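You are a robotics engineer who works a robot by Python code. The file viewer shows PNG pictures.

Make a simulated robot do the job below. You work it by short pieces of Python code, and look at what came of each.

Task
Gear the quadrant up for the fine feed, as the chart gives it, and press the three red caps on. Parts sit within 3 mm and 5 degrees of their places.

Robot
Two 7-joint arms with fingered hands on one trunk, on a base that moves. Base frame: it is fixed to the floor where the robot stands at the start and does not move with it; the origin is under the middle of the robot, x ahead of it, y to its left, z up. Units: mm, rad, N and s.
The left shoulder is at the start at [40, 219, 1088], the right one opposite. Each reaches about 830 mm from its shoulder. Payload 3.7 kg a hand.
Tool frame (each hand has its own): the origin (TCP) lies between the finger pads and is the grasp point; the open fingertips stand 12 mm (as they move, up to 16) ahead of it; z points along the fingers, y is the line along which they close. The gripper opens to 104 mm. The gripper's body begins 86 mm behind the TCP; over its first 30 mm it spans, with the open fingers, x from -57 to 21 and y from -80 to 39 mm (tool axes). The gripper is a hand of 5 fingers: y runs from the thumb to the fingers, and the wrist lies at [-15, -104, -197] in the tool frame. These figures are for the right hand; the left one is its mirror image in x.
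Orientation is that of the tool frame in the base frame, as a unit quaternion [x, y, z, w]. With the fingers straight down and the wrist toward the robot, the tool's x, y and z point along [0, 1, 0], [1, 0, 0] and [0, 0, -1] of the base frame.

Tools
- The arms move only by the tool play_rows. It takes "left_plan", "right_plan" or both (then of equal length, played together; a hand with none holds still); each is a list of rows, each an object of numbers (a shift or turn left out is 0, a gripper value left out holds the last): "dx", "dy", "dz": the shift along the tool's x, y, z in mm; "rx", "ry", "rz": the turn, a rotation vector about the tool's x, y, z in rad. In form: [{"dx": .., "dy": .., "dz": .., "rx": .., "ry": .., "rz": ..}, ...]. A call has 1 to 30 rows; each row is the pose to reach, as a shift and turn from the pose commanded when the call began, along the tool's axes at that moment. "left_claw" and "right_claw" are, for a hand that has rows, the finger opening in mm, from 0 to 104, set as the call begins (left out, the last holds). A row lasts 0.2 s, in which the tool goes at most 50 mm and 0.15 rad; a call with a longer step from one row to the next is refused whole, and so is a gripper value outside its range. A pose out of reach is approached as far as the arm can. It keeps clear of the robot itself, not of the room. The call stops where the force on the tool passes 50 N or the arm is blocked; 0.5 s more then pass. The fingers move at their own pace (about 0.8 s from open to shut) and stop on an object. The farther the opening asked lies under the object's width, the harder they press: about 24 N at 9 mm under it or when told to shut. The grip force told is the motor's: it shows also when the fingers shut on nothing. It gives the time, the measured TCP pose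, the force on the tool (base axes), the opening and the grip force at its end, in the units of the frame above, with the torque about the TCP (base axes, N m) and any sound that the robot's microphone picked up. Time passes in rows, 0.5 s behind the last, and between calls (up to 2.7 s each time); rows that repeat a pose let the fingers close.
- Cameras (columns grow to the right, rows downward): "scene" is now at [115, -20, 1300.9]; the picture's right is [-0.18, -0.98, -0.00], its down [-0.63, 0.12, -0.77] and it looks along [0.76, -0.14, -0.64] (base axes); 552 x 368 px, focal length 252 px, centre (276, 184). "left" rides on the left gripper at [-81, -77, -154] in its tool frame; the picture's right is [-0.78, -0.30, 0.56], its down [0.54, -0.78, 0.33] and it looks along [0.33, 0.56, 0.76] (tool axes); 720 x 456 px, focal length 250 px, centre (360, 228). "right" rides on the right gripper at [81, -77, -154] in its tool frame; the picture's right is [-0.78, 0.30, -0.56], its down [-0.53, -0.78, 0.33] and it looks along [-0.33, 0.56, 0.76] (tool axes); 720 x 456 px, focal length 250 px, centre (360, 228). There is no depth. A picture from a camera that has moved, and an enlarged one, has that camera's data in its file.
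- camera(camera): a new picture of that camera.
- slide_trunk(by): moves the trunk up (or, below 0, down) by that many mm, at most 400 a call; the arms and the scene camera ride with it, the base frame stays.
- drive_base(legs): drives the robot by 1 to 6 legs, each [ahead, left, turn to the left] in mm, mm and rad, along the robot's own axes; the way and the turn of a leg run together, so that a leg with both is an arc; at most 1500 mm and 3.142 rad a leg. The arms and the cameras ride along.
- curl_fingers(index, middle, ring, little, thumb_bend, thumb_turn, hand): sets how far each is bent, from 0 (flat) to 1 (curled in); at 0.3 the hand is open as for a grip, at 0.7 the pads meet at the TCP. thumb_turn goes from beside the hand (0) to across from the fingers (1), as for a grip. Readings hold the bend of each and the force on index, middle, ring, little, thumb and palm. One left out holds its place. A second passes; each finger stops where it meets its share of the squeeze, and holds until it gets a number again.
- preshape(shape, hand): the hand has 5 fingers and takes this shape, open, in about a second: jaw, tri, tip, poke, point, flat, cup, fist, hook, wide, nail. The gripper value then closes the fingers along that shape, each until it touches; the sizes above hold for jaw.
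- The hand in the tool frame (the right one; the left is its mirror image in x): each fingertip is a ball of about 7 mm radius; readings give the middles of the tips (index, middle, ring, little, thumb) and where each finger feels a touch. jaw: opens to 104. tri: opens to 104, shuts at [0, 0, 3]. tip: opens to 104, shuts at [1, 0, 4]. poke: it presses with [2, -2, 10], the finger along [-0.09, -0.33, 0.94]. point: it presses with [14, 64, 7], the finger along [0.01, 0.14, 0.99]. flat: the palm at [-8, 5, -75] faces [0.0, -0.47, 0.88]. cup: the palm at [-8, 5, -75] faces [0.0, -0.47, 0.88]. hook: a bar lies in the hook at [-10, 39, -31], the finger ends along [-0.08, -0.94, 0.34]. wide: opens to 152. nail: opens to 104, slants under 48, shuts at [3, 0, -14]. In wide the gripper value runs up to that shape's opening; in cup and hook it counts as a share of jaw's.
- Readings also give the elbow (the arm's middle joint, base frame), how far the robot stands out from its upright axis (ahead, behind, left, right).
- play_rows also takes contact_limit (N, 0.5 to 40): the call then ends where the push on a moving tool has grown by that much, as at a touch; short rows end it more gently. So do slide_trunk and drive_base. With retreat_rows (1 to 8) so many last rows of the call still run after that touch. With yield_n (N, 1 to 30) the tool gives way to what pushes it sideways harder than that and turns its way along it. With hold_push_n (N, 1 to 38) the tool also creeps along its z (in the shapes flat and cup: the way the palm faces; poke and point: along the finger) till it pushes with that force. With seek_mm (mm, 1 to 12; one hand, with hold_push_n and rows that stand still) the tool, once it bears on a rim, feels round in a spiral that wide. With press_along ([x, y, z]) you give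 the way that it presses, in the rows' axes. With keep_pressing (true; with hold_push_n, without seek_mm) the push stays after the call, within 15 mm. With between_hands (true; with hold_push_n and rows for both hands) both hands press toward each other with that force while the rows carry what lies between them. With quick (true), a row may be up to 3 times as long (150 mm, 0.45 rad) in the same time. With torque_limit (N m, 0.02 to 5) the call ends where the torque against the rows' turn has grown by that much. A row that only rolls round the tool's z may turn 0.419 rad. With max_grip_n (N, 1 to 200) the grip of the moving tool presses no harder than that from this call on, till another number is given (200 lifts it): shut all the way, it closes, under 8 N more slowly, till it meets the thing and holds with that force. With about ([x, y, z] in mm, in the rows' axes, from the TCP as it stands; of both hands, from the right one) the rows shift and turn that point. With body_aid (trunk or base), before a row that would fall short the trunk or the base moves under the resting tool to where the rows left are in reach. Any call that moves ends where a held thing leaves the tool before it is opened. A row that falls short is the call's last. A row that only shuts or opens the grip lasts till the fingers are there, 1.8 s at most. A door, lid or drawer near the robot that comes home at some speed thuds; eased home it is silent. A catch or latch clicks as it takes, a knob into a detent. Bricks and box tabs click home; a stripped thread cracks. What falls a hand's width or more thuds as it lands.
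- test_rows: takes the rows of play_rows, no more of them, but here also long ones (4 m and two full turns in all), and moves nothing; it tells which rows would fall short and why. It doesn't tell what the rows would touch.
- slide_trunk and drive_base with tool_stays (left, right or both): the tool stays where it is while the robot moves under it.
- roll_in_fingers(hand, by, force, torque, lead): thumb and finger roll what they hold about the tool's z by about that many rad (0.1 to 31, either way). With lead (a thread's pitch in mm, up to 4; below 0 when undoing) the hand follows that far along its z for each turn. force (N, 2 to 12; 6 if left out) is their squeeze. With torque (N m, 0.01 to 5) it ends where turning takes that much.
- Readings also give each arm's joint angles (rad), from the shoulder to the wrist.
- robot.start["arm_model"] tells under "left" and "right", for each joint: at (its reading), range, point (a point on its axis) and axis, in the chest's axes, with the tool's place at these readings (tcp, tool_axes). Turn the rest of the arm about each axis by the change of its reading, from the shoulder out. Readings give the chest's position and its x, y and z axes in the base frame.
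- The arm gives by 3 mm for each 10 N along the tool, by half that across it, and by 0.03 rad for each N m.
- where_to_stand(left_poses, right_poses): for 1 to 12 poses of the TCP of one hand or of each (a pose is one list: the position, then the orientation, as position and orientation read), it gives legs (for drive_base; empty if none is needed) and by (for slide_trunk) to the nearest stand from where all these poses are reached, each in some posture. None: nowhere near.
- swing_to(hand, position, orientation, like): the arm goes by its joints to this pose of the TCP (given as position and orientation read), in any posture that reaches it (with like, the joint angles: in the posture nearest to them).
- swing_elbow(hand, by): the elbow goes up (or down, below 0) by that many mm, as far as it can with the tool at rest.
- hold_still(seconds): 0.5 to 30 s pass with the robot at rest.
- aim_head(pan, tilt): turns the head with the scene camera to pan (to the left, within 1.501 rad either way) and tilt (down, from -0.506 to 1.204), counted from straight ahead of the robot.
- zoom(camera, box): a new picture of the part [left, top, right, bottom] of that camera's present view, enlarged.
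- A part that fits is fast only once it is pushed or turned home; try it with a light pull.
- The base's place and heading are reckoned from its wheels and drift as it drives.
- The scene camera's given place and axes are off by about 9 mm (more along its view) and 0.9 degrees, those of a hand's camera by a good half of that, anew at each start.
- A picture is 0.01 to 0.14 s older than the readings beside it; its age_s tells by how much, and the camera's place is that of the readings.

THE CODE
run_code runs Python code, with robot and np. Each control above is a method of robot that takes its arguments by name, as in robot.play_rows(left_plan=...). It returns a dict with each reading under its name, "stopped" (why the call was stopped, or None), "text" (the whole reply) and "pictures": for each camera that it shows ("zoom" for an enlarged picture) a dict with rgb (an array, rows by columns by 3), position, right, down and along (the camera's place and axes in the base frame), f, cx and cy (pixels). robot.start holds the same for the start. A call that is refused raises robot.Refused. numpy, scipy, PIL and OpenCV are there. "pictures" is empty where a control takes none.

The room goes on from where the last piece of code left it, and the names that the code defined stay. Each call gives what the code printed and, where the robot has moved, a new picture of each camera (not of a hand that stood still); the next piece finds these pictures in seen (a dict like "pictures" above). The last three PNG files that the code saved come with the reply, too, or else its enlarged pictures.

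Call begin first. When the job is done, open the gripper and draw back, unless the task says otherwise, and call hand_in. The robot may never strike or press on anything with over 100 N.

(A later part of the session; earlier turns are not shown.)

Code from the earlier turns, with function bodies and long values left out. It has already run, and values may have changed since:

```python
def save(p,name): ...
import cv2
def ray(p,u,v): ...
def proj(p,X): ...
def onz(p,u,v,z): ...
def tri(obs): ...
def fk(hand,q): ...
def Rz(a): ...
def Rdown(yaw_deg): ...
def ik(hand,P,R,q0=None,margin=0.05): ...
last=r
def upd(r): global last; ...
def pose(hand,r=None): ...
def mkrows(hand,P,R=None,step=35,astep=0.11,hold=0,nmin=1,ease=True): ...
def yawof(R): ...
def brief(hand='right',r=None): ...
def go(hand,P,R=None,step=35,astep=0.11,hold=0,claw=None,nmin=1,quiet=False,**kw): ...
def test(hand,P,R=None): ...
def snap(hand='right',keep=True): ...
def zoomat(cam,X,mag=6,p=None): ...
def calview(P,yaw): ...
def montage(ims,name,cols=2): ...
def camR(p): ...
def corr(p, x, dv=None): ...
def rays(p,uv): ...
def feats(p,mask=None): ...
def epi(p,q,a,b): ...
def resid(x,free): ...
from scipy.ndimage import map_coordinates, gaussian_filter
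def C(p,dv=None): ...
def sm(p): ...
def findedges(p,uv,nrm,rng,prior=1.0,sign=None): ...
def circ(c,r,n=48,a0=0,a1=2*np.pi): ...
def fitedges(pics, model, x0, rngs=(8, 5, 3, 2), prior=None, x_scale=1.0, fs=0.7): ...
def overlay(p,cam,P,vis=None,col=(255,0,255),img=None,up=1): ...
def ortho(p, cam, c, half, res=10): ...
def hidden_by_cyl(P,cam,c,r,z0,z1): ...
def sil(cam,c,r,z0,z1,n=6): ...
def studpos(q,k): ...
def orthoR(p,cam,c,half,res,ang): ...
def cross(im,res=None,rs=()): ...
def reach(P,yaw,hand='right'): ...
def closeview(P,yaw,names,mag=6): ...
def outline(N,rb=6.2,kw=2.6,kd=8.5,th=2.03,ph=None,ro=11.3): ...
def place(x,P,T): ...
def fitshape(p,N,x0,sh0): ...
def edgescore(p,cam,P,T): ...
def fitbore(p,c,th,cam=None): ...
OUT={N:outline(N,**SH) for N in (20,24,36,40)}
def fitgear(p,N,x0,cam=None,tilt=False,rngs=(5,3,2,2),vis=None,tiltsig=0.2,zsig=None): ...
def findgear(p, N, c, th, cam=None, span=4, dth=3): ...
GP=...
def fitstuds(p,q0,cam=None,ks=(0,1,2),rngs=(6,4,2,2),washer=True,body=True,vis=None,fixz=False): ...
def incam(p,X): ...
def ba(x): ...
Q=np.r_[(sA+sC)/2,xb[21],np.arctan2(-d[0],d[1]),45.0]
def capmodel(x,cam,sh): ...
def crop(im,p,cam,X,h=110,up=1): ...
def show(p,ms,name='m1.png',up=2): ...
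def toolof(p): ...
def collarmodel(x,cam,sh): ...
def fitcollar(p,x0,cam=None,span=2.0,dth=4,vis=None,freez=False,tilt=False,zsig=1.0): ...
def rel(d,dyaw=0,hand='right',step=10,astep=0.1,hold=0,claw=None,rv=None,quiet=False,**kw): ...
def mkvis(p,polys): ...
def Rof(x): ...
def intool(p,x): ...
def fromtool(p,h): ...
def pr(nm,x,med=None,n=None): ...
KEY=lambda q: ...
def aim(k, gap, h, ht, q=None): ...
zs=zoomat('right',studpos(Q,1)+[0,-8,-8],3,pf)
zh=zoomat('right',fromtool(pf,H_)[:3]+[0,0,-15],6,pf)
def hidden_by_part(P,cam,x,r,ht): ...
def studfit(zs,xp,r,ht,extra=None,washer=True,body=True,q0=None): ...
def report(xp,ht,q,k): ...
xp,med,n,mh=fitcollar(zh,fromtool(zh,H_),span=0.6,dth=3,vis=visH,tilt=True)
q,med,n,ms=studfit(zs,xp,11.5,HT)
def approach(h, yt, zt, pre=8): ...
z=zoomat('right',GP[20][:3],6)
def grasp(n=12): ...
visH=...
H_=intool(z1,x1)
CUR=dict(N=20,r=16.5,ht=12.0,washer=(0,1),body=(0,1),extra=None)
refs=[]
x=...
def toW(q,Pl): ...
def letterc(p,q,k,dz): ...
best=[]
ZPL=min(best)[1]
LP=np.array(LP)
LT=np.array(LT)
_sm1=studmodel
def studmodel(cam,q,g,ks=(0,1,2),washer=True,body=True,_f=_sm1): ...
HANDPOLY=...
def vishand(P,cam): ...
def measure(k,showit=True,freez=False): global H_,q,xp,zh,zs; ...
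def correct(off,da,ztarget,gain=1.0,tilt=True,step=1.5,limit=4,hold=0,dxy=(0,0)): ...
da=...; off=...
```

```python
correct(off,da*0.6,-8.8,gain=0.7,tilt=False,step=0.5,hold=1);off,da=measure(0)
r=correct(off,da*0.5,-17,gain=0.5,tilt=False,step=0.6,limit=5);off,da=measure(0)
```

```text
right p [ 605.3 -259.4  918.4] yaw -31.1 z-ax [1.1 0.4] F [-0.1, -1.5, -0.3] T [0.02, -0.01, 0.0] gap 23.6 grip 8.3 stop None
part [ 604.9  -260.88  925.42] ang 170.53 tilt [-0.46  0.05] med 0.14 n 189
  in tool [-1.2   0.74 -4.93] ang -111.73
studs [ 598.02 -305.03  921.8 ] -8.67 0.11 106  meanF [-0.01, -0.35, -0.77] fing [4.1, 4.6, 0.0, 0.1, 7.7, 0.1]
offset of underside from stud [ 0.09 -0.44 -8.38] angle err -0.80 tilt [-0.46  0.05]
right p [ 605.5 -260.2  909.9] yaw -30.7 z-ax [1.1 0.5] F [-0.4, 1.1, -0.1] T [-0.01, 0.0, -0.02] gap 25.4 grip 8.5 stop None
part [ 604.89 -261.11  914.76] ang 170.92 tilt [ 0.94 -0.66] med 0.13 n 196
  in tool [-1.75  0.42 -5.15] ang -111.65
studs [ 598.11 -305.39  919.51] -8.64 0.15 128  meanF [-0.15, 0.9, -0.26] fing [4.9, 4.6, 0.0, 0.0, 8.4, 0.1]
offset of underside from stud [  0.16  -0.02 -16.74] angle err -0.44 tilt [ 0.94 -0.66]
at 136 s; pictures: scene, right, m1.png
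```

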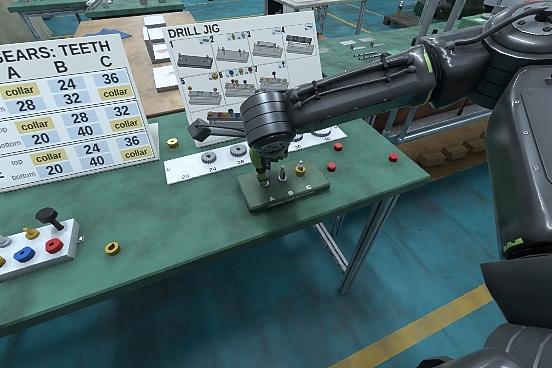

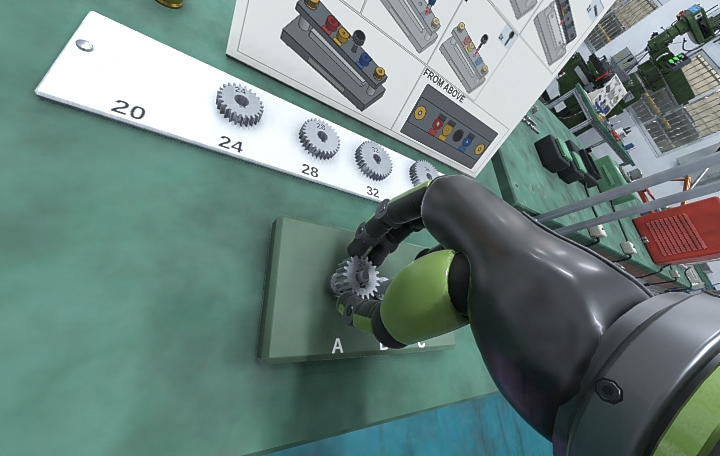

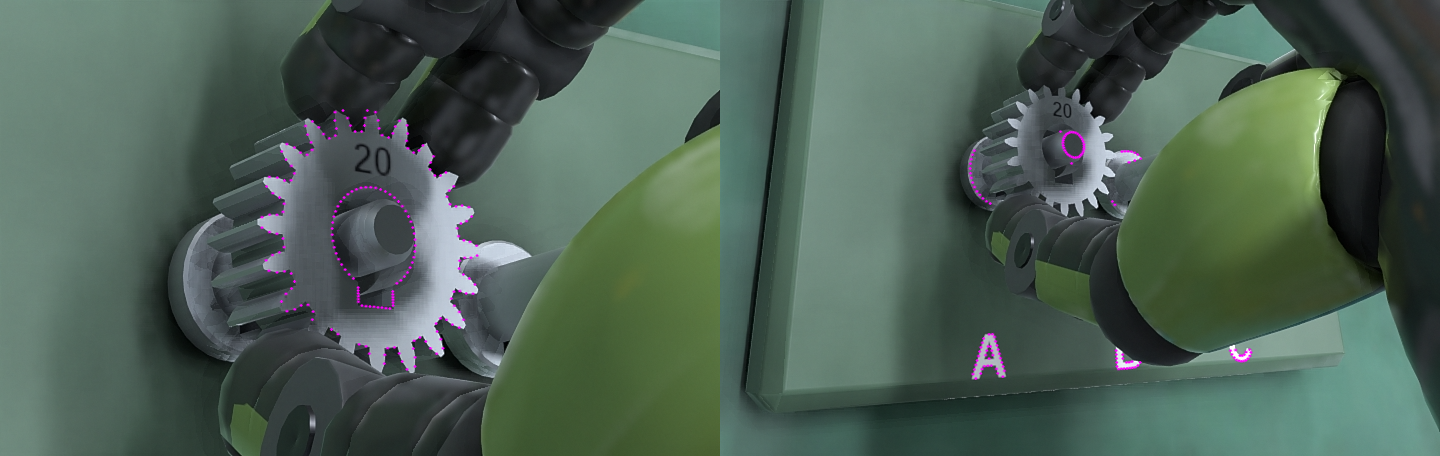

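```python
r=rel([0,0,-18.8],step=0.9,contact_limit=5);off,da=measure(0)
```

```text
right p [ 606.5 -258.6  892. ] yaw -30.7 z-ax [1.1 0.5] F [-0.4, 1.8, 0.8] T [0.01, 0.0, 0.04] gap 25.6 grip 12.0 stop None
part [ 605.37 -261.32  896.77] ang 173.03 tilt [ 0.1  -0.09] med 0.18 n 170
  in tool [-1.53  0.35 -5.51] ang -113.67
studs [ 598.59 -305.65  919.28] -8.55 0.22 154  meanF [-0.08, 1.88, 0.52] fing [6.7, 7.6, 0.0, 0.1, 12.8, 0.1]
offset of underside from stud [  0.1   -0.15 -34.51] angle err 1.58 tilt [ 0.1  -0.09]
at 141 s; pictures: scene, right, m1.png
```

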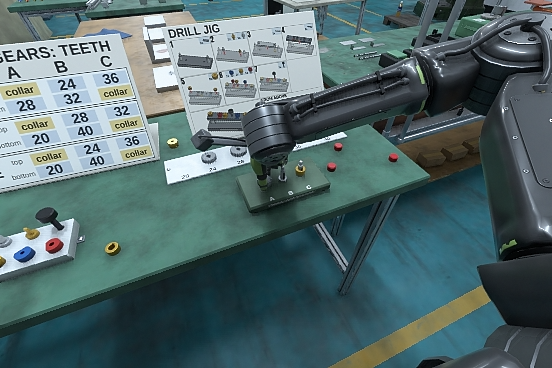

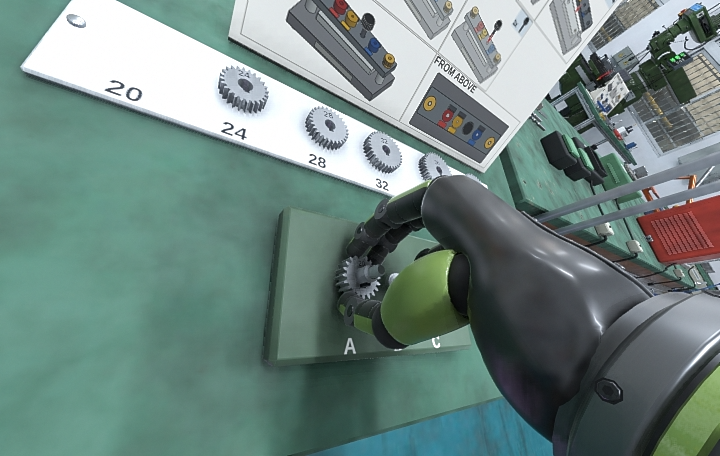

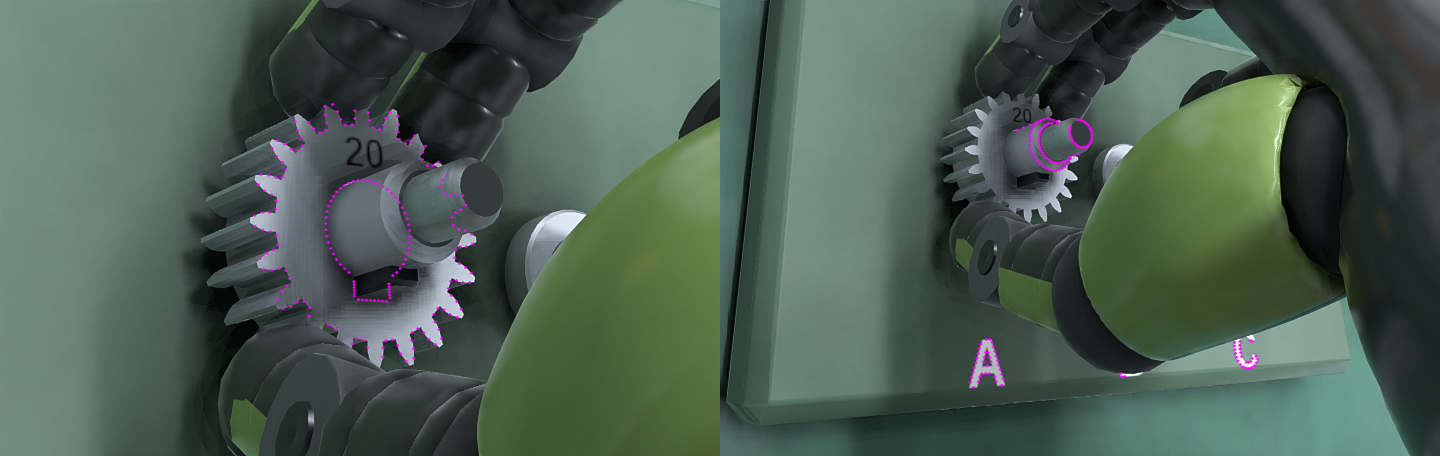

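```python
r=upd(robot.play_rows(right_plan=[{}]*3,right_claw=44));brief()
r=rel([0,0,45],step=8,contact_limit=5)
r=rel([0,0,25],step=20)
go('right',[600,-340,965],Rdown(-15),hold=2,claw=76)
def survey(parts,name='m2.png'):
    upd(robot.hold_still(seconds=0.5))
    pf=snap(keep=False);zs=zoomat('right',toW(Q,np.array([-15,5,-25])),2.6,pf)
    def ex(P,cam):
        v=vishand(P,cam)
        for k,N,lev in parts:
            c=studpos(Q,k)+[0,0,-34.5+12*(lev+1)+(1 if N==0 else 0)];v&=~hidden_by_part(P,cam,c,11.5 if N==0 else 0.75*N+1.5,13)
        return v
    q,med,n,ms=studfit(zs,None,0,0,ex);print('studs',q[:3],np.degrees(q[3]),med,n)
    out={};ims=[show(zs,[ms],None,1)]
    for k,N,lev in parts:
        if N==0: continue
        c=studpos(q,k)+[0,0,-34.5+12*(lev+1)];z=zoomat('right',c,5 if N<30 else 3.6,pf);cam=C(z);P0,T0,K=OUT[N]
        def vis(P,cam):
            v=vishand(P,cam)&visH(P,cam)
            for kk in range(3): v&=~hidden_by_cyl(P,cam,studpos(q,kk),6.0,c[2]+0.2,q[2])
            for k2,N2,lev2 in parts:
                if lev2>lev: v&=~hidden_by_part(P,cam,studpos(q,k2)+[0,0,-10],11.5 if N2==0 else 0.75*N2+1.5,12)
            return v
        b=max((edgescore(z,cam,*place(np.r_[c+[0,0,dz],KEY(q)+np.radians(t)],P0,T0)),t,dz) for t in np.arange(-min(7,170/N),min(7,170/N),.25) for dz in (-.5,0,.5,1,1.5))
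        x,med,n,m=fitgear(z,N,np.r_[c+[0,0,b[2]],KEY(q)+np.radians(b[1])],tilt=True,vis=vis,rngs=(4,3,2,2));print('gear',N,'med %.2f n %d'%(med,n),end=' ');out[N]=report(x,12,q,k);ims.append(show(z,[m],None,1))
    montage(ims[:4],name);return out
o=survey([(0,20,0),(2,0,0)])
go('right',[690,-480,965],Rdown(-5))
go('right',[728,-519,935],Rdown(-5),step=20)
go('right',[728,-519,900],Rdown(-5),step=12,hold=2,contact_limit=5)
def locate(N,mag=4.5):
    global z,x
    upd(robot.hold_still(seconds=0.5))
    z=zoomat('right',GP[N][:3],mag)
    x=findgear(z,N,GP[N][:3],GP[N][3],span=3.2);x,med,n,m=fitgear(z,N,x,rngs=(3,2,2),vis=vishand);pr('g%d'%N,x,med,n);h=intool(z,x)[0];print('in tool',h,last['right_finger forces'])
    GP[N]=x.copy();show(z,[m],up=1);return h
GP[40][3]-=0.007
h=locate(40)
```

```text
right p [ 605.6 -259.2  891.5] yaw -30.8 z-ax [1.1 0.5] F [0.1, 0.9, 0.5] T [-0.01, -0.01, 0.0] gap 43.4 grip 0.1 stop None
right p [ 605.2 -259.4  936.4] yaw -30.8 z-ax [1.1 0.5] F [0.4, 0.8, -0.4] T [0.0, -0.01, -0.01] gap 43.4 grip 0.1 stop None
right p [ 603.7 -260.   961.5] yaw -30.7 z-ax [1.1 0.4] F [0.2, 0.6, 0.1] T [0.02, -0.03, 0.02] gap 43.4 grip 0.1 stop None
right p [ 600.9 -340.3  966.1] yaw -14.8 z-ax [ 0.5 -0.2] F [0.7, -0.4, 0.1] T [0.01, 0.01, 0.01] gap 77.6 grip 0.1 stop None
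studs [ 598.729 -305.554  920.046] -8.555177402141638 0.12782753243921668 427
gear 20 med 0.10 n 192 offset of underside from stud [ -0.08  -0.16 -34.21] angle err 1.24 tilt [0.08 0.14]
right p [ 690.7 -480.3  965. ] yaw -4.8 z-ax [-0.5  0. ] F [0.2, 0.6, -0.3] T [-0.01, -0.01, -0.01] gap 77.6 grip 0.1 stop None
right p [ 729.1 -517.5  933. ] yaw -5.4 z-ax [0.1 0.1] F [-0.2, 0.1, -0.6] T [-0.01, 0.04, -0.01] gap 77.6 grip 0.0 stop None
right p [ 725.9 -517.5  899.5] yaw -4.8 z-ax [0.1 0.1] F [-0.1, -0.8, -0.7] T [-0.02, 0.02, -0.04] gap 77.6 grip 0.0 stop None
g40 [ 727.98 -518.68  873.06] ang 176.41 tilt [] med 0.11 n 368
in tool [-1.066  1.35  27.127] [0.0, 0.0, 0.0, 0.0, 0.0, 0.1]
at 153 s; pictures: scene, right, m2.png, m1.png
```

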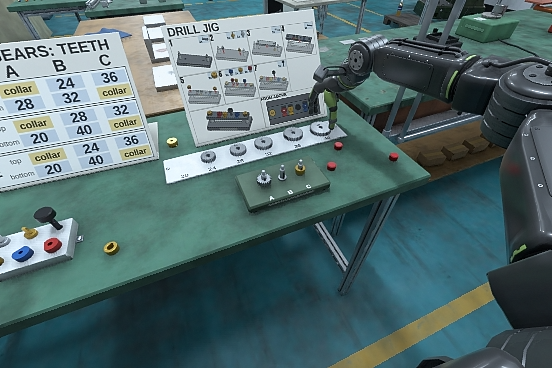

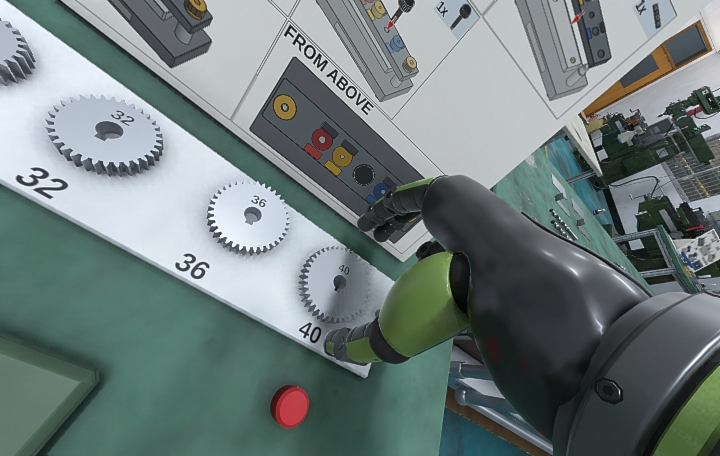

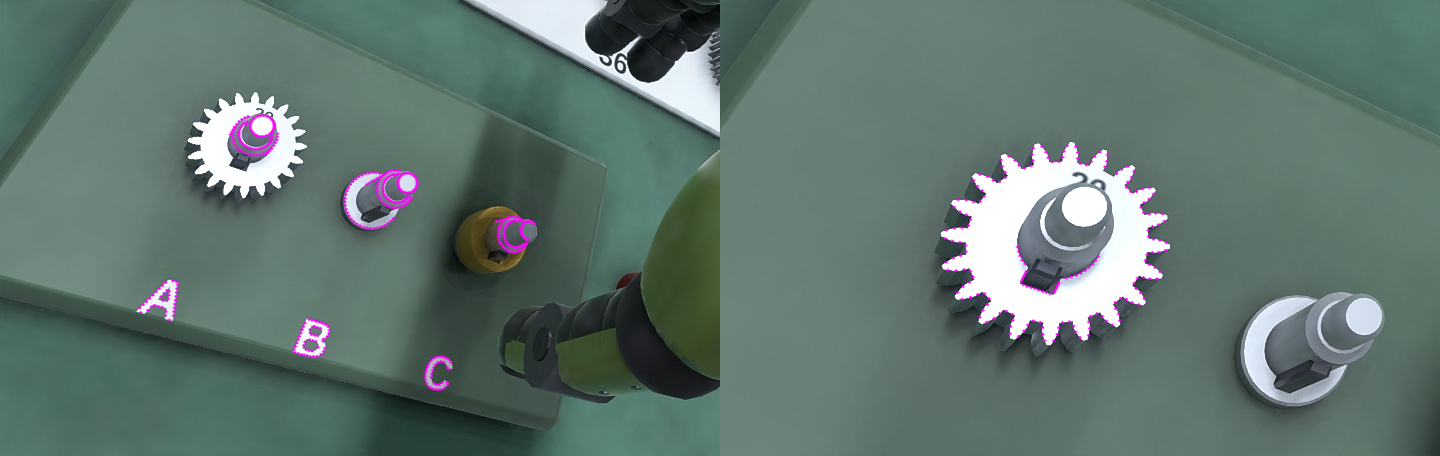

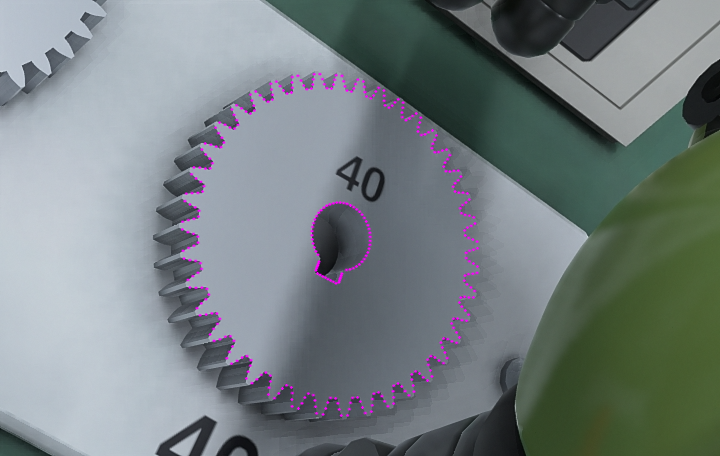

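```python
r=approach(h,-0.5,-4.8)
h=locate(40)
if np.linalg.norm(h-[0,-.5,-4.8])<2.2:
    grasp(14)
    r=rel([0,0,25],step=5,hold=2);print(r['right_finger forces'])
    upd(robot.hold_still(seconds=1))
    z1=zoomat('right',x[:3]+[0,0,25],4.2)
    x1=findgear(z1,40,x[:3]+[0,0,25],x[3],span=4,dth=10);x1,med,n,m=fitgear(z1,40,x1,rngs=(4,3,2,2),tilt=True,vis=vishand);pr('g40',x1,med,n);print(intool(z1,x1)[0])
    show(z1,[m],'m2.png')
```

```text
right p [ 728.1 -520.   867.4] yaw -4.8 z-ax [0.  0.2] F [0.0, -0.4, 0.3] T [0.0, -0.02, 0.04] gap 77.6 grip 0.0 stop None
g40 [ 728.81 -519.85  873.44] ang 176.47 tilt [] med 0.11 n 314
in tool [ 1.277 -1.184 -5.358] [0.0, 0.0, 0.0, 0.0, 0.0, 0.0]
right p [ 728.1 -520.2  867.6] yaw -4.8 z-ax [0.2 0.2] F [0.3, -0.6, -0.4] T [0.04, -0.02, 0.01] gap 54.0 grip 13.9 stop None
[7.6, 7.1, 0.0, 0.0, 14.5, 0.0] [[8.8, 34.1, 4.2], [-9.0, 33.2, 4.1], [-25.5, -7.1, -63.1], [-35.9, -7.3, -68.7], [-0.1, -37.3, 3.0]] [[9.2, 29.1, 4.0], [-7.4, 29.0, 4.3], None, None, [0.7, -33.3, 3.1]]
right p [ 729.4 -520.   893.2] yaw -4.8 z-ax [0.2 0.2] F [0.7, 0.3, -2.0] T [-0.06, 0.03, 0.04] gap 54.0 grip 14.4 stop None
   meanF [0.22, -0.27, -2.6]
[7.4, 6.8, 0.1, 0.1, 14.4, 0.0]
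g40 [ 727.44 -518.32  897.64] ang 177.43 tilt [-1.12  0.26] med 0.10 n 306
[ 1.747 -1.191 -5.028]
at 161 s; pictures: scene, right, m1.png, m2.png
```

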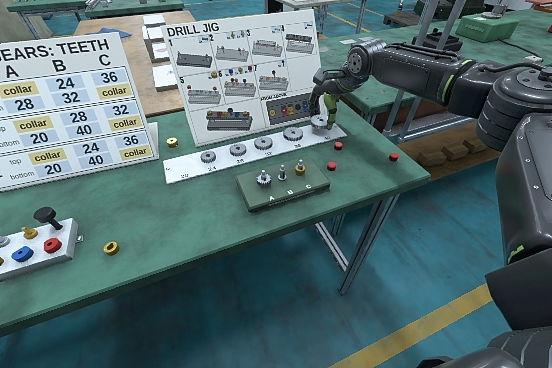

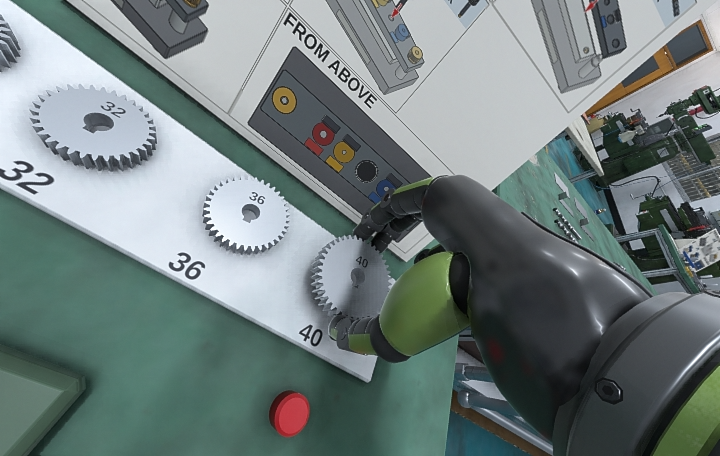

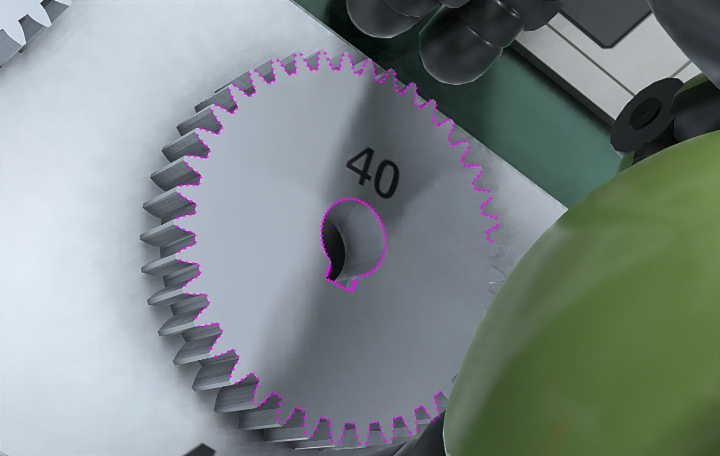

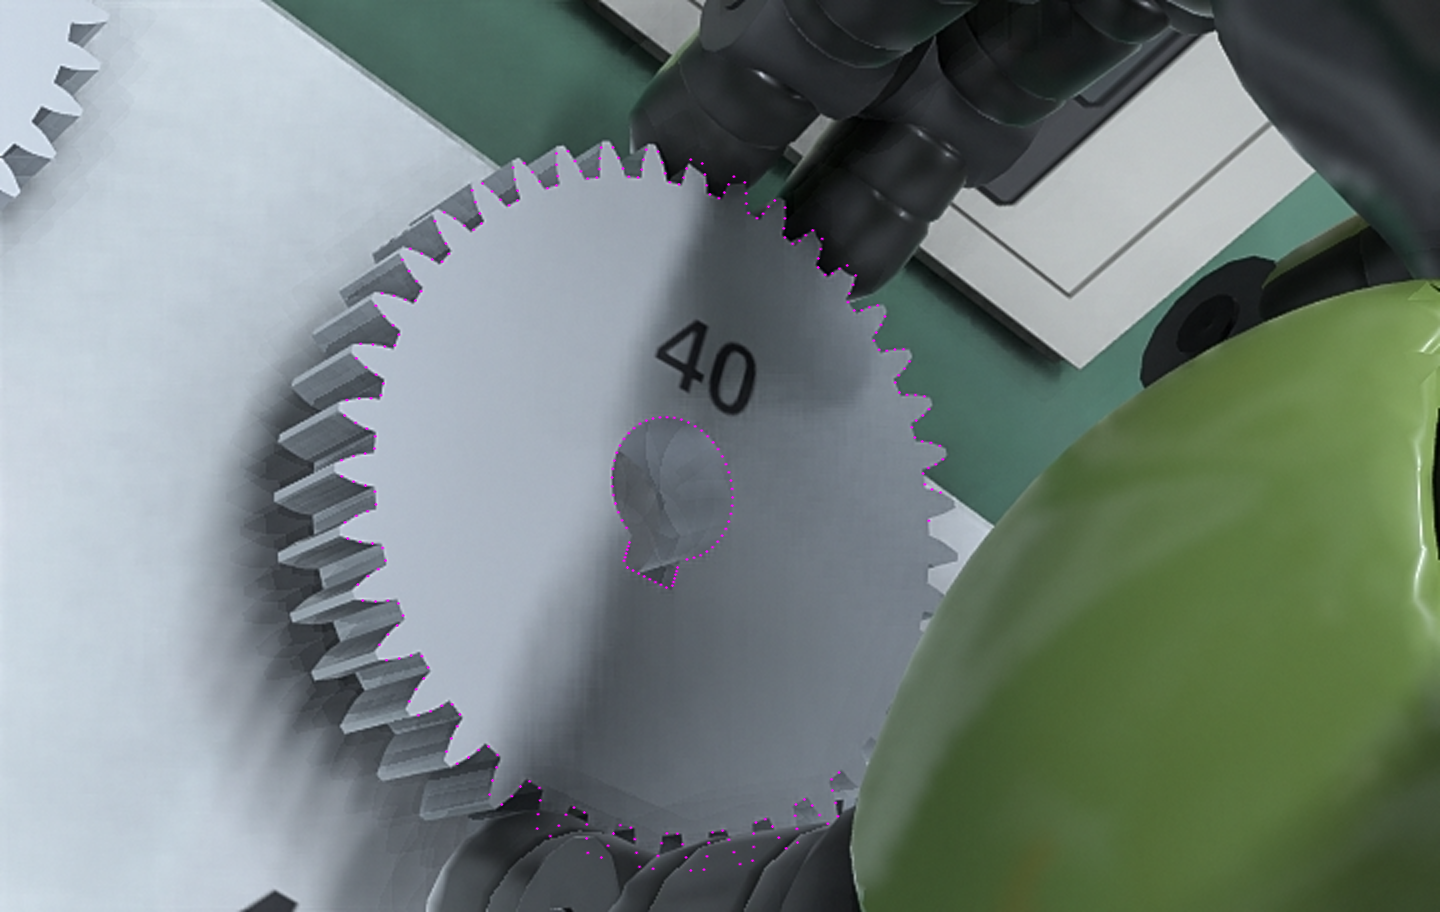

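```python
visH=mkvis(z1,[[(305,40),(315,75),(345,90),(375,95),(400,118),(432,150),(470,120),(520,60),(520,0),(330,0)],[(205,456),(225,420),(255,403),(300,410),(350,414),(425,400),(440,456)]])
_v=visH;visH=lambda P,cam,_v=_v:_v(P,cam)&vishand(P,cam)
H_=intool(z1,x1);CUR=dict(N=40,r=31.5,ht=12.0,washer=(1,),body=(1,),extra=vishand)
P,R=aim(1,12,H_,12);print(P,yawof(R))
rel([-15,0,70],step=15)
go('right',P+[0,0,25],R,step=20,astep=0.09)
go('right',P,R,step=10,hold=2)
off,da=measure(1)
```

```text
[ 599.651 -307.571  938.643] -10.798098190967298
right p [ 715.4 -519.5  962.7] yaw -4.9 z-ax [0.2 0.2] F [-0.2, 0.4, -2.2] T [0.01, -0.01, -0.01] gap 54.1 grip 13.6 stop None
right p [ 599.  -307.2  963.1] yaw -10.9 z-ax [0.3 1.1] F [0.7, 0.7, -3.2] T [0.0, 0.02, -0.01] gap 54.1 grip 14.1 stop None
right p [ 598.2 -307.8  938.4] yaw -10.9 z-ax [0.3 1.1] F [0.2, 0.0, -2.5] T [0.0, -0.02, 0.0] gap 54.1 grip 14.1 stop None
part [ 598.14 -306.67  943.83] ang 171.87 tilt [ 0.34 -0.  ] med 0.11 n 249
  in tool [ 1.46 -1.3  -4.98] ang -92.74
studs [ 599.32 -305.69  919.76] -8.65 0.11 213  meanF [0.11, -0.02, -2.95] fing [7.4, 7.9, 0.0, 0.0, 15.4, 0.0]
offset of underside from stud [-1.18 -0.91 12.07] angle err 0.52 tilt [ 0.34 -0.  ]
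at 167 s; pictures: scene, right, m1.png
```

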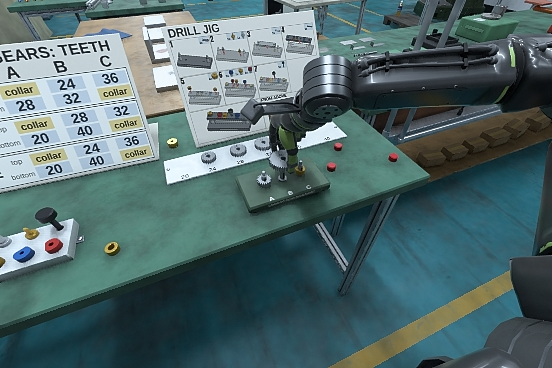

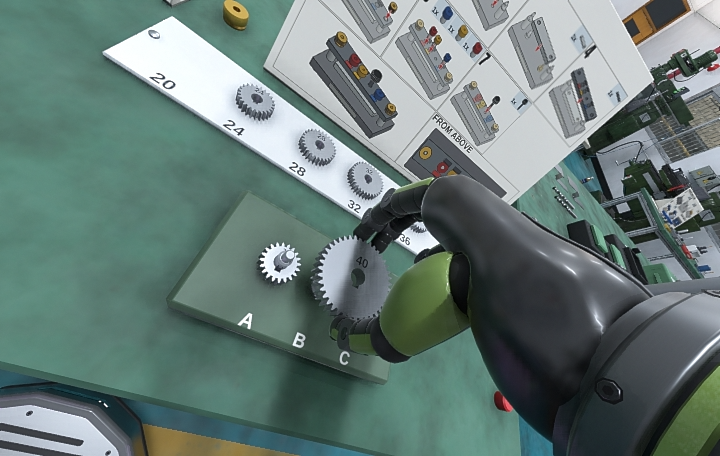

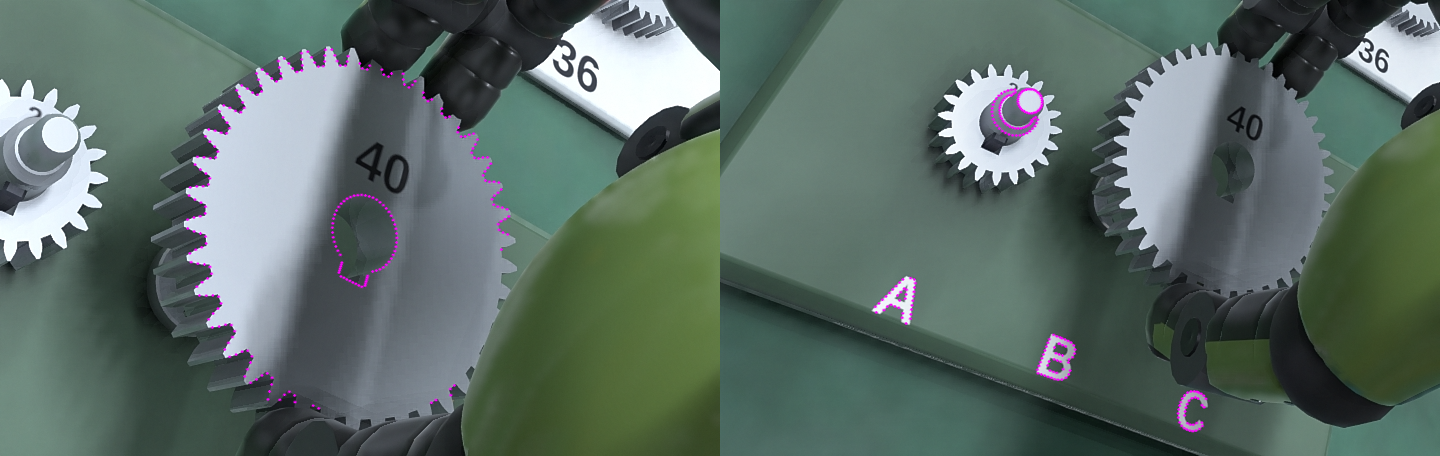

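```python
TA=-0.6
correct(off,da-TA,3,step=3);off,da=measure(1)
if np.linalg.norm(off[:2])<1.8:
    correct(off,da-TA,-7.3);off,da=measure(1)
    correct(off,da-TA,-8.6,gain=0.7,step=0.5,hold=1);off,da=measure(1)
```

```text
right p [ 598.9 -307.8  930.5] yaw -11.8 z-ax [0.6 0.8] F [-0.1, 1.0, -2.4] T [0.02, -0.01, 0.0] gap 54.2 grip 13.8 stop None
part [ 599.36 -304.85  934.45] ang 170.03 tilt [ 0.1  -0.46] med 0.08 n 263
  in tool [ 2.14 -1.27 -4.76] ang -91.81
studs [ 598.33 -305.32  919.34] -8.57 0.12 211  meanF [-0.1, 0.2, -2.47] fing [7.8, 6.9, 0.0, 0.1, 14.9, 0.0]
offset of underside from stud [1.13 0.49 3.1 ] angle err -1.39 tilt [ 0.1  -0.46]
right p [ 600.3 -308.2  919.9] yaw -10.9 z-ax [0.  1.1] F [0.3, -0.2, -1.8] T [-0.04, 0.0, -0.03] gap 54.4 grip 14.0 stop None
part [ 597.96 -305.92  925.17] ang 171.31 tilt [-0.55  0.54] med 0.09 n 247
  in tool [ 1.53 -1.24 -4.67] ang -92.15
studs [ 598.13 -305.49  920.76] -8.65 0.09 212  meanF [-0.26, -0.31, -2.5] fing [8.2, 7.7, 0.0, 0.1, 15.3, 0.1]
offset of underside from stud [-0.29 -0.55 -7.59] angle err -0.04 tilt [-0.55  0.54]
right p [ 599.  -307.4  918.6] yaw -11.1 z-ax [0.6 1.1] F [0.8, 0.6, -2.2] T [0.03, -0.02, -0.04] gap 54.4 grip 13.8 stop None
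part [ 598.33 -306.05  923.07] ang 170.91 tilt [-0.38 -0.01] med 0.09 n 240
  in tool [ 1.53 -1.25 -4.67] ang -92.16
studs [ 598.77 -305.7   920.17] -8.63 0.12 212  meanF [0.02, -0.38, -2.69] fing [8.2, 7.6, 0.0, 0.0, 15.2, 0.0]
offset of underside from stud [-0.44 -0.42 -9.11] angle err -0.46 tilt [-0.38 -0.01]
at 173 s; pictures: scene, right, m1.png
```

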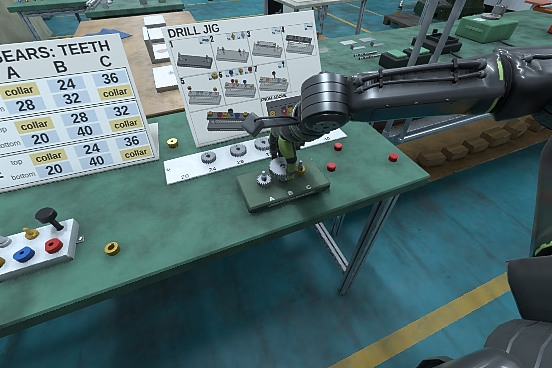

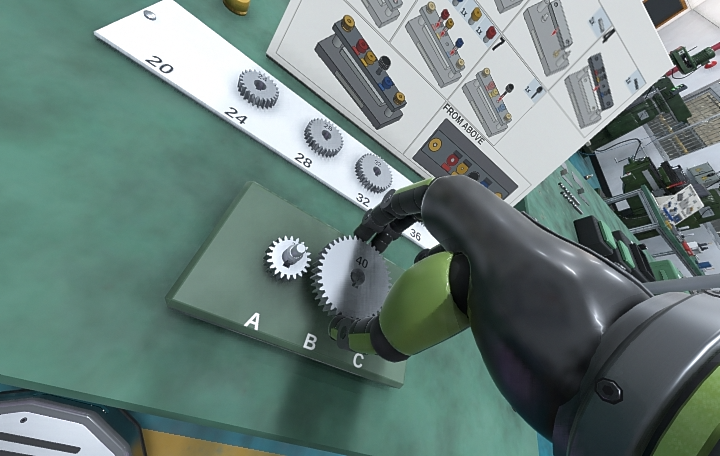

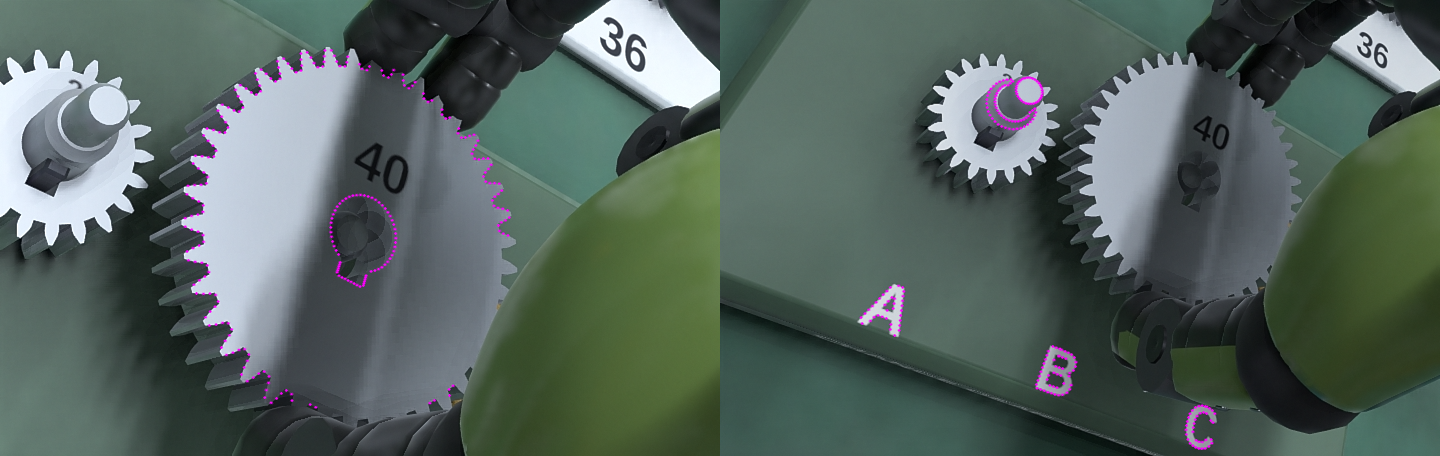

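```python
r=correct(off,da-TA,-20.5,gain=0.9,tilt=False,step=0.6,limit=4);off,da=measure(1)
```

```text
right p [ 599.7 -306.   907. ] yaw -11.7 z-ax [0.4 1.1] F [0.3, -0.3, -1.9] T [-0.06, 0.0, -0.02] gap 54.3 grip 14.0 stop None
part [ 598.06 -305.74  912.16] ang 170.78 tilt [-0.75 -0.05] med 0.09 n 243
  in tool [ 1.31 -1.33 -4.53] ang -92.52
studs [ 598.25 -305.84  919.91] -8.59 0.14 242  meanF [0.14, 0.21, -2.34] fing [8.3, 7.5, 0.0, 0.0, 15.3, 0.0]
offset of underside from stud [ -0.18  -0.05 -19.75] angle err -0.62 tilt [-0.75 -0.05]
at 178 s; pictures: scene, right, m1.png
```

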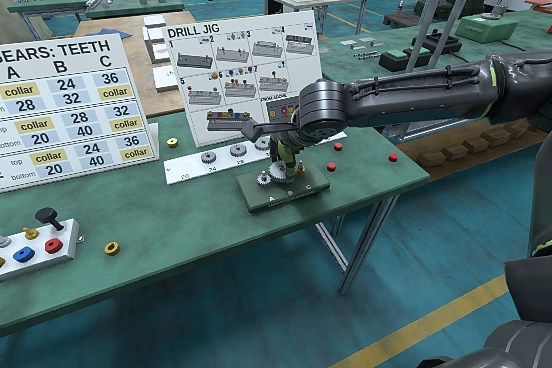

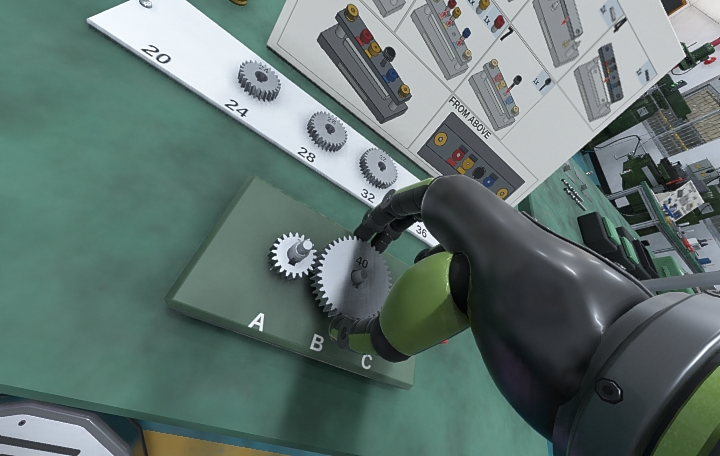

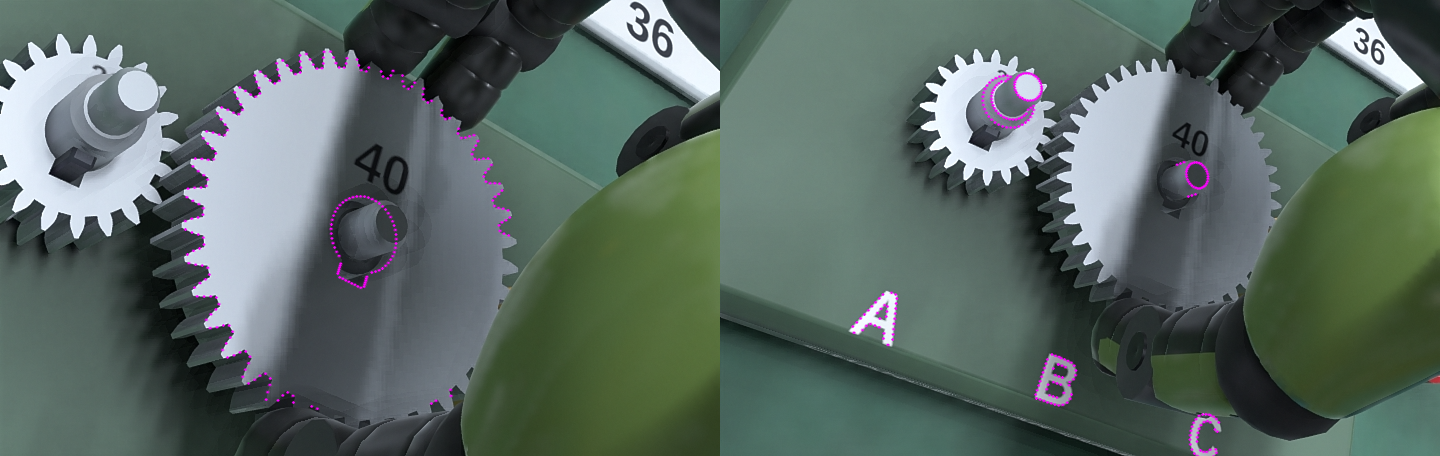

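```python
r=rel([0,0,-6],step=0.4,contact_limit=4);off,da=measure(1)
if not r['stopped'] and off[2]<-24:
    r=rel([0,0,-35.5-off[2]],step=0.6,contact_limit=5);off,da=measure(1)
```

```text
right p [ 599.5 -307.7  900.3] yaw -11.7 z-ax [0.4 1.1] F [0.4, -0.2, -3.2] T [-0.01, 0.0, 0.01] gap 54.7 grip 14.3 stop None
part [ 598.41 -306.45  906.71] ang 170.78 tilt [-1.19 -0.01] med 0.10 n 258
  in tool [ 1.84 -1.27 -4.14] ang -92.50
studs [ 598.63 -306.6   921.72] -8.49 0.18 292  meanF [0.34, -0.28, -2.06] fing [7.4, 7.3, 0.0, 0.0, 14.6, 0.0]
offset of underside from stud [ -0.22  -0.1  -27.  ] angle err -0.73 tilt [-1.19 -0.01]
right p [ 599.1 -306.8  893.8] yaw -11.7 z-ax [0.5 1.2] F [0.0, -1.5, -0.8] T [0.03, 0.01, -0.01] gap 54.5 grip 14.3 stop None
part [ 598.96 -304.99  897.85] ang 170.68 tilt [ 0.02 -0.22] med 0.11 n 244
  in tool [ 1.74 -1.48 -4.54] ang -92.46
studs [ 598.98 -305.3   920.22] -8.62 0.17 284  meanF [-0.32, -1.12, -0.77] fing [8.4, 6.8, 0.0, 0.0, 15.4, 0.0]
offset of underside from stud [  0.02   0.32 -34.37] angle err -0.70 tilt [ 0.02 -0.22]
at 185 s; pictures: scene, right, m1.png
```

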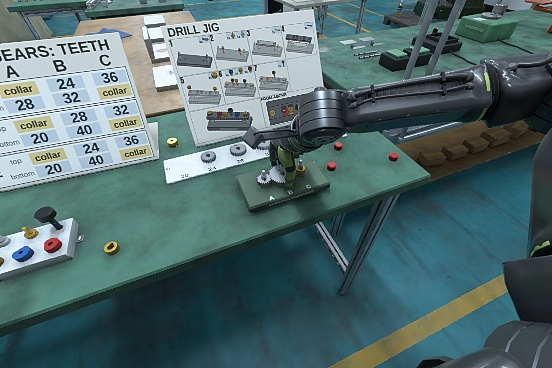

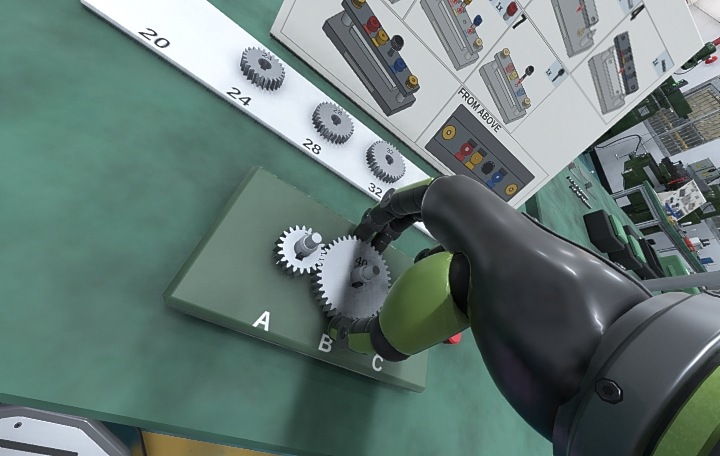

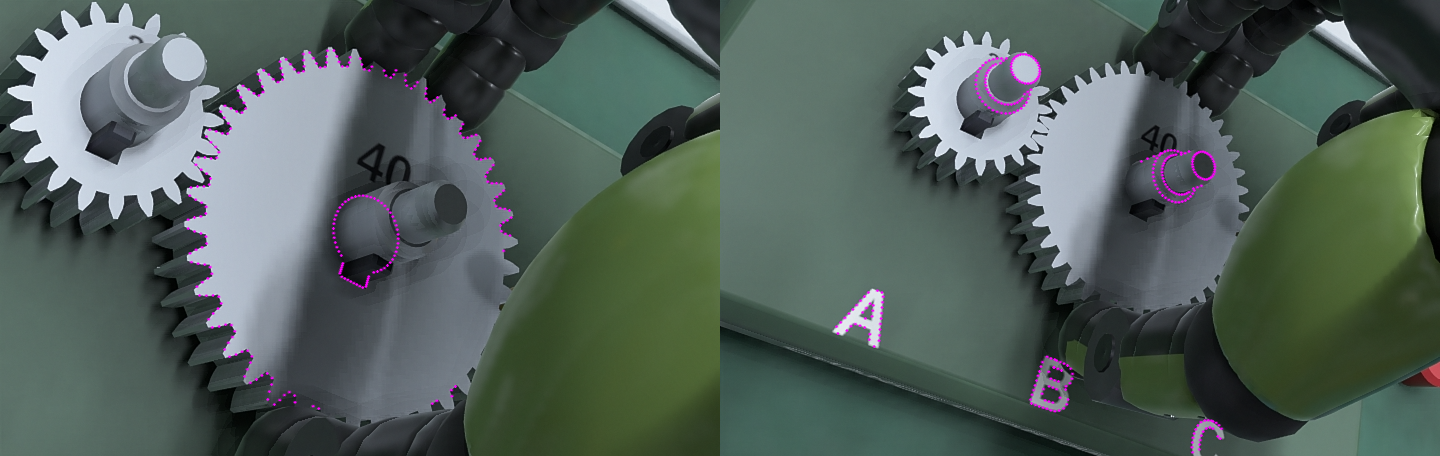

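```python
r=upd(robot.play_rows(right_plan=[{}]*3,right_claw=75));brief()
r=rel([0,0,45],step=8,contact_limit=5)
r=rel([0,0,25],step=20)
go('right',[730,-200,965],Rdown(-2),claw=54)
go('right',[778,-189,935],Rdown(-2),step=20)
go('right',[778,-189,900],Rdown(-2),step=12,hold=2,contact_limit=5)
GP[24][3]-=0.007
h=locate(24,5.5)
r=approach(h,-0.5,-4.6)
h=locate(24,6)
```

```text
right p [ 598.6 -306.6  892.4] yaw -11.7 z-ax [0.5 1.2] F [0.2, 0.4, -0.7] T [-0.02, 0.01, 0.0] gap 75.7 grip 0.2 stop None
right p [ 598.6 -307.7  938.4] yaw -11.7 z-ax [0.5 1.2] F [0.1, 0.3, -0.4] T [0.0, 0.02, 0.01] gap 75.7 grip 0.1 stop None
right p [ 599.  -307.3  961.3] yaw -11.7 z-ax [0.5 1.2] F [-0.8, -0.4, -0.1] T [0.01, 0.01, -0.01] gap 75.7 grip 0.0 stop None
right p [ 730.1 -200.5  966.1] yaw -2.1 z-ax [ 0.1 -0.1] F [0.1, 0.1, -0.5] T [-0.03, -0.02, -0.02] gap 53.5 grip 0.1 stop None
right p [ 778.1 -188.5  934.8] yaw -1.6 z-ax [0.  0.3] F [0.0, 1.2, -0.5] T [0.01, -0.01, -0.01] gap 53.6 grip 0.1 stop None
right p [ 778.6 -189.2  900. ] yaw -2.3 z-ax [ 0.2 -0.2] F [-0.3, -0.4, 0.3] T [-0.02, 0.02, 0.0] gap 53.6 grip 0.0 stop None
g24 [ 777.28 -189.5   873.43] ang 184.43 tilt [] med 0.18 n 204
in tool [-0.231 -0.7   27.201] [0.0, 0.0, 0.0, 0.0, 0.0, 0.0]
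right p [ 778.6 -189.9  870. ] yaw -2.1 z-ax [-0.  -0.2] F [-0.3, -0.7, 0.1] T [-0.01, 0.01, 0.0] gap 53.6 grip 0.0 stop None
g24 [ 777.79 -188.73  873.31] ang 184.47 tilt [] med 0.23 n 219
in tool [ 1.134  0.247 -3.699] [0.0, 0.1, 0.1, 0.0, 0.0, 0.0]
at 200 s; pictures: scene, right, m1.png
```

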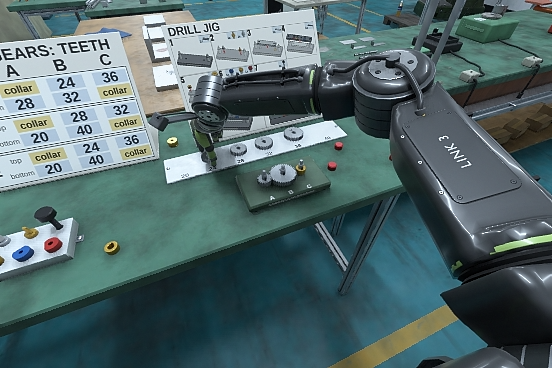

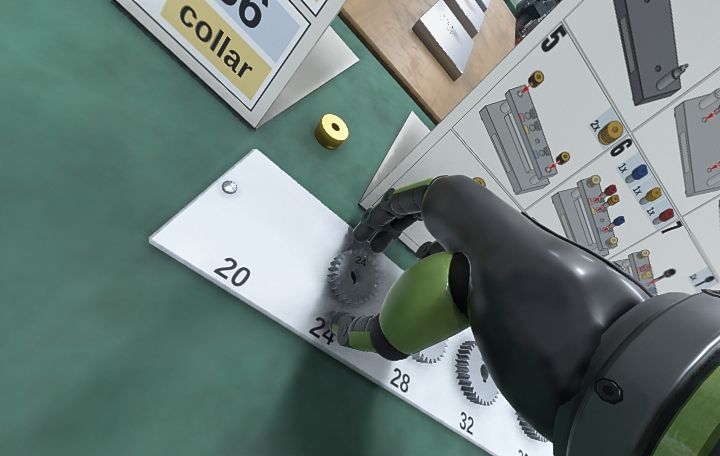

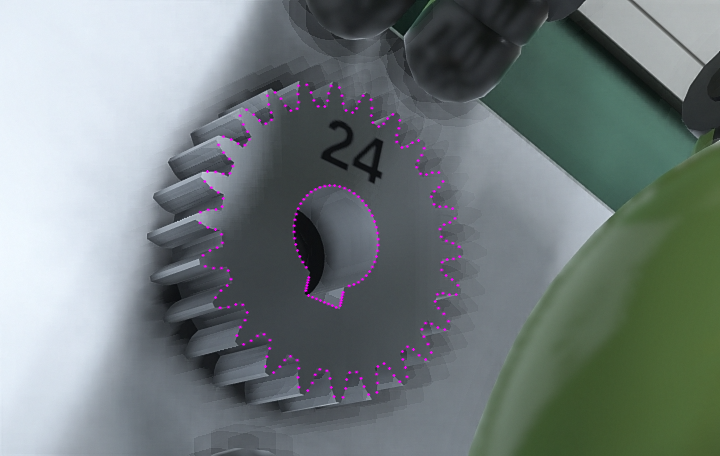

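```python
r=approach(h,0,-4.9)
h=locate(24,6)
grasp(14)
r=rel([0,0,25],step=5,hold=2);print(r['right_finger forces'])
upd(robot.hold_still(seconds=1))
z1=zoomat('right',x[:3]+[0,0,25],6)
x1=findgear(z1,24,x[:3]+[0,0,25],x[3],span=4,dth=10);x1,med,n,m=fitgear(z1,24,x1,rngs=(4,3,2,2),tilt=True,vis=vishand);pr('g24',x1,med,n);print(intool(z1,x1)[0])
show(z1,[m],'m2.png')
```

```text
right p [ 777.6 -188.8  867.4] yaw -2.1 z-ax [-0.  -0.2] F [0.3, 0.9, 0.1] T [-0.01, 0.0, 0.03] gap 53.6 grip 0.0 stop None
g24 [ 777.72 -188.92  873.98] ang 184.39 tilt [] med 0.23 n 215
in tool [-0.268  0.09  -4.894] [0.0, 0.1, 0.0, 0.0, 0.0, 0.0]
right p [ 777.5 -188.8  867.3] yaw -2.1 z-ax [-0.  -0.2] F [0.5, 0.6, 0.3] T [0.02, 0.01, 0.01] gap 31.2 grip 11.1 stop None
[5.5, 5.5, 0.0, 0.0, 10.3, 0.0] [[9.1, 22.4, 3.4], [-9.0, 22.8, 2.4], [-24.1, -6.9, -60.4], [-36.5, -7.4, -65.7], [0.1, -24.8, 2.8]] [[6.8, 17.9, 4.2], [-6.7, 18.8, 2.2], None, None, [0.2, -18.8, 2.3]]
right p [ 778.8 -187.9  893. ] yaw -2.1 z-ax [-0.  -0.2] F [-0.6, 0.5, -0.6] T [0.03, -0.01, -0.01] gap 29.8 grip 14.4 stop None
   meanF [-0.23, -0.05, -1.08]
[7.9, 7.2, 0.1, 0.0, 14.0, 0.0]
g24 [ 778.26 -190.07  898.11] ang 182.99 tilt [0.74 0.1 ] med 0.23 n 216
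[-1.922  0.284 -4.785]
at 206 s; pictures: scene, right, m1.png, m2.png
```

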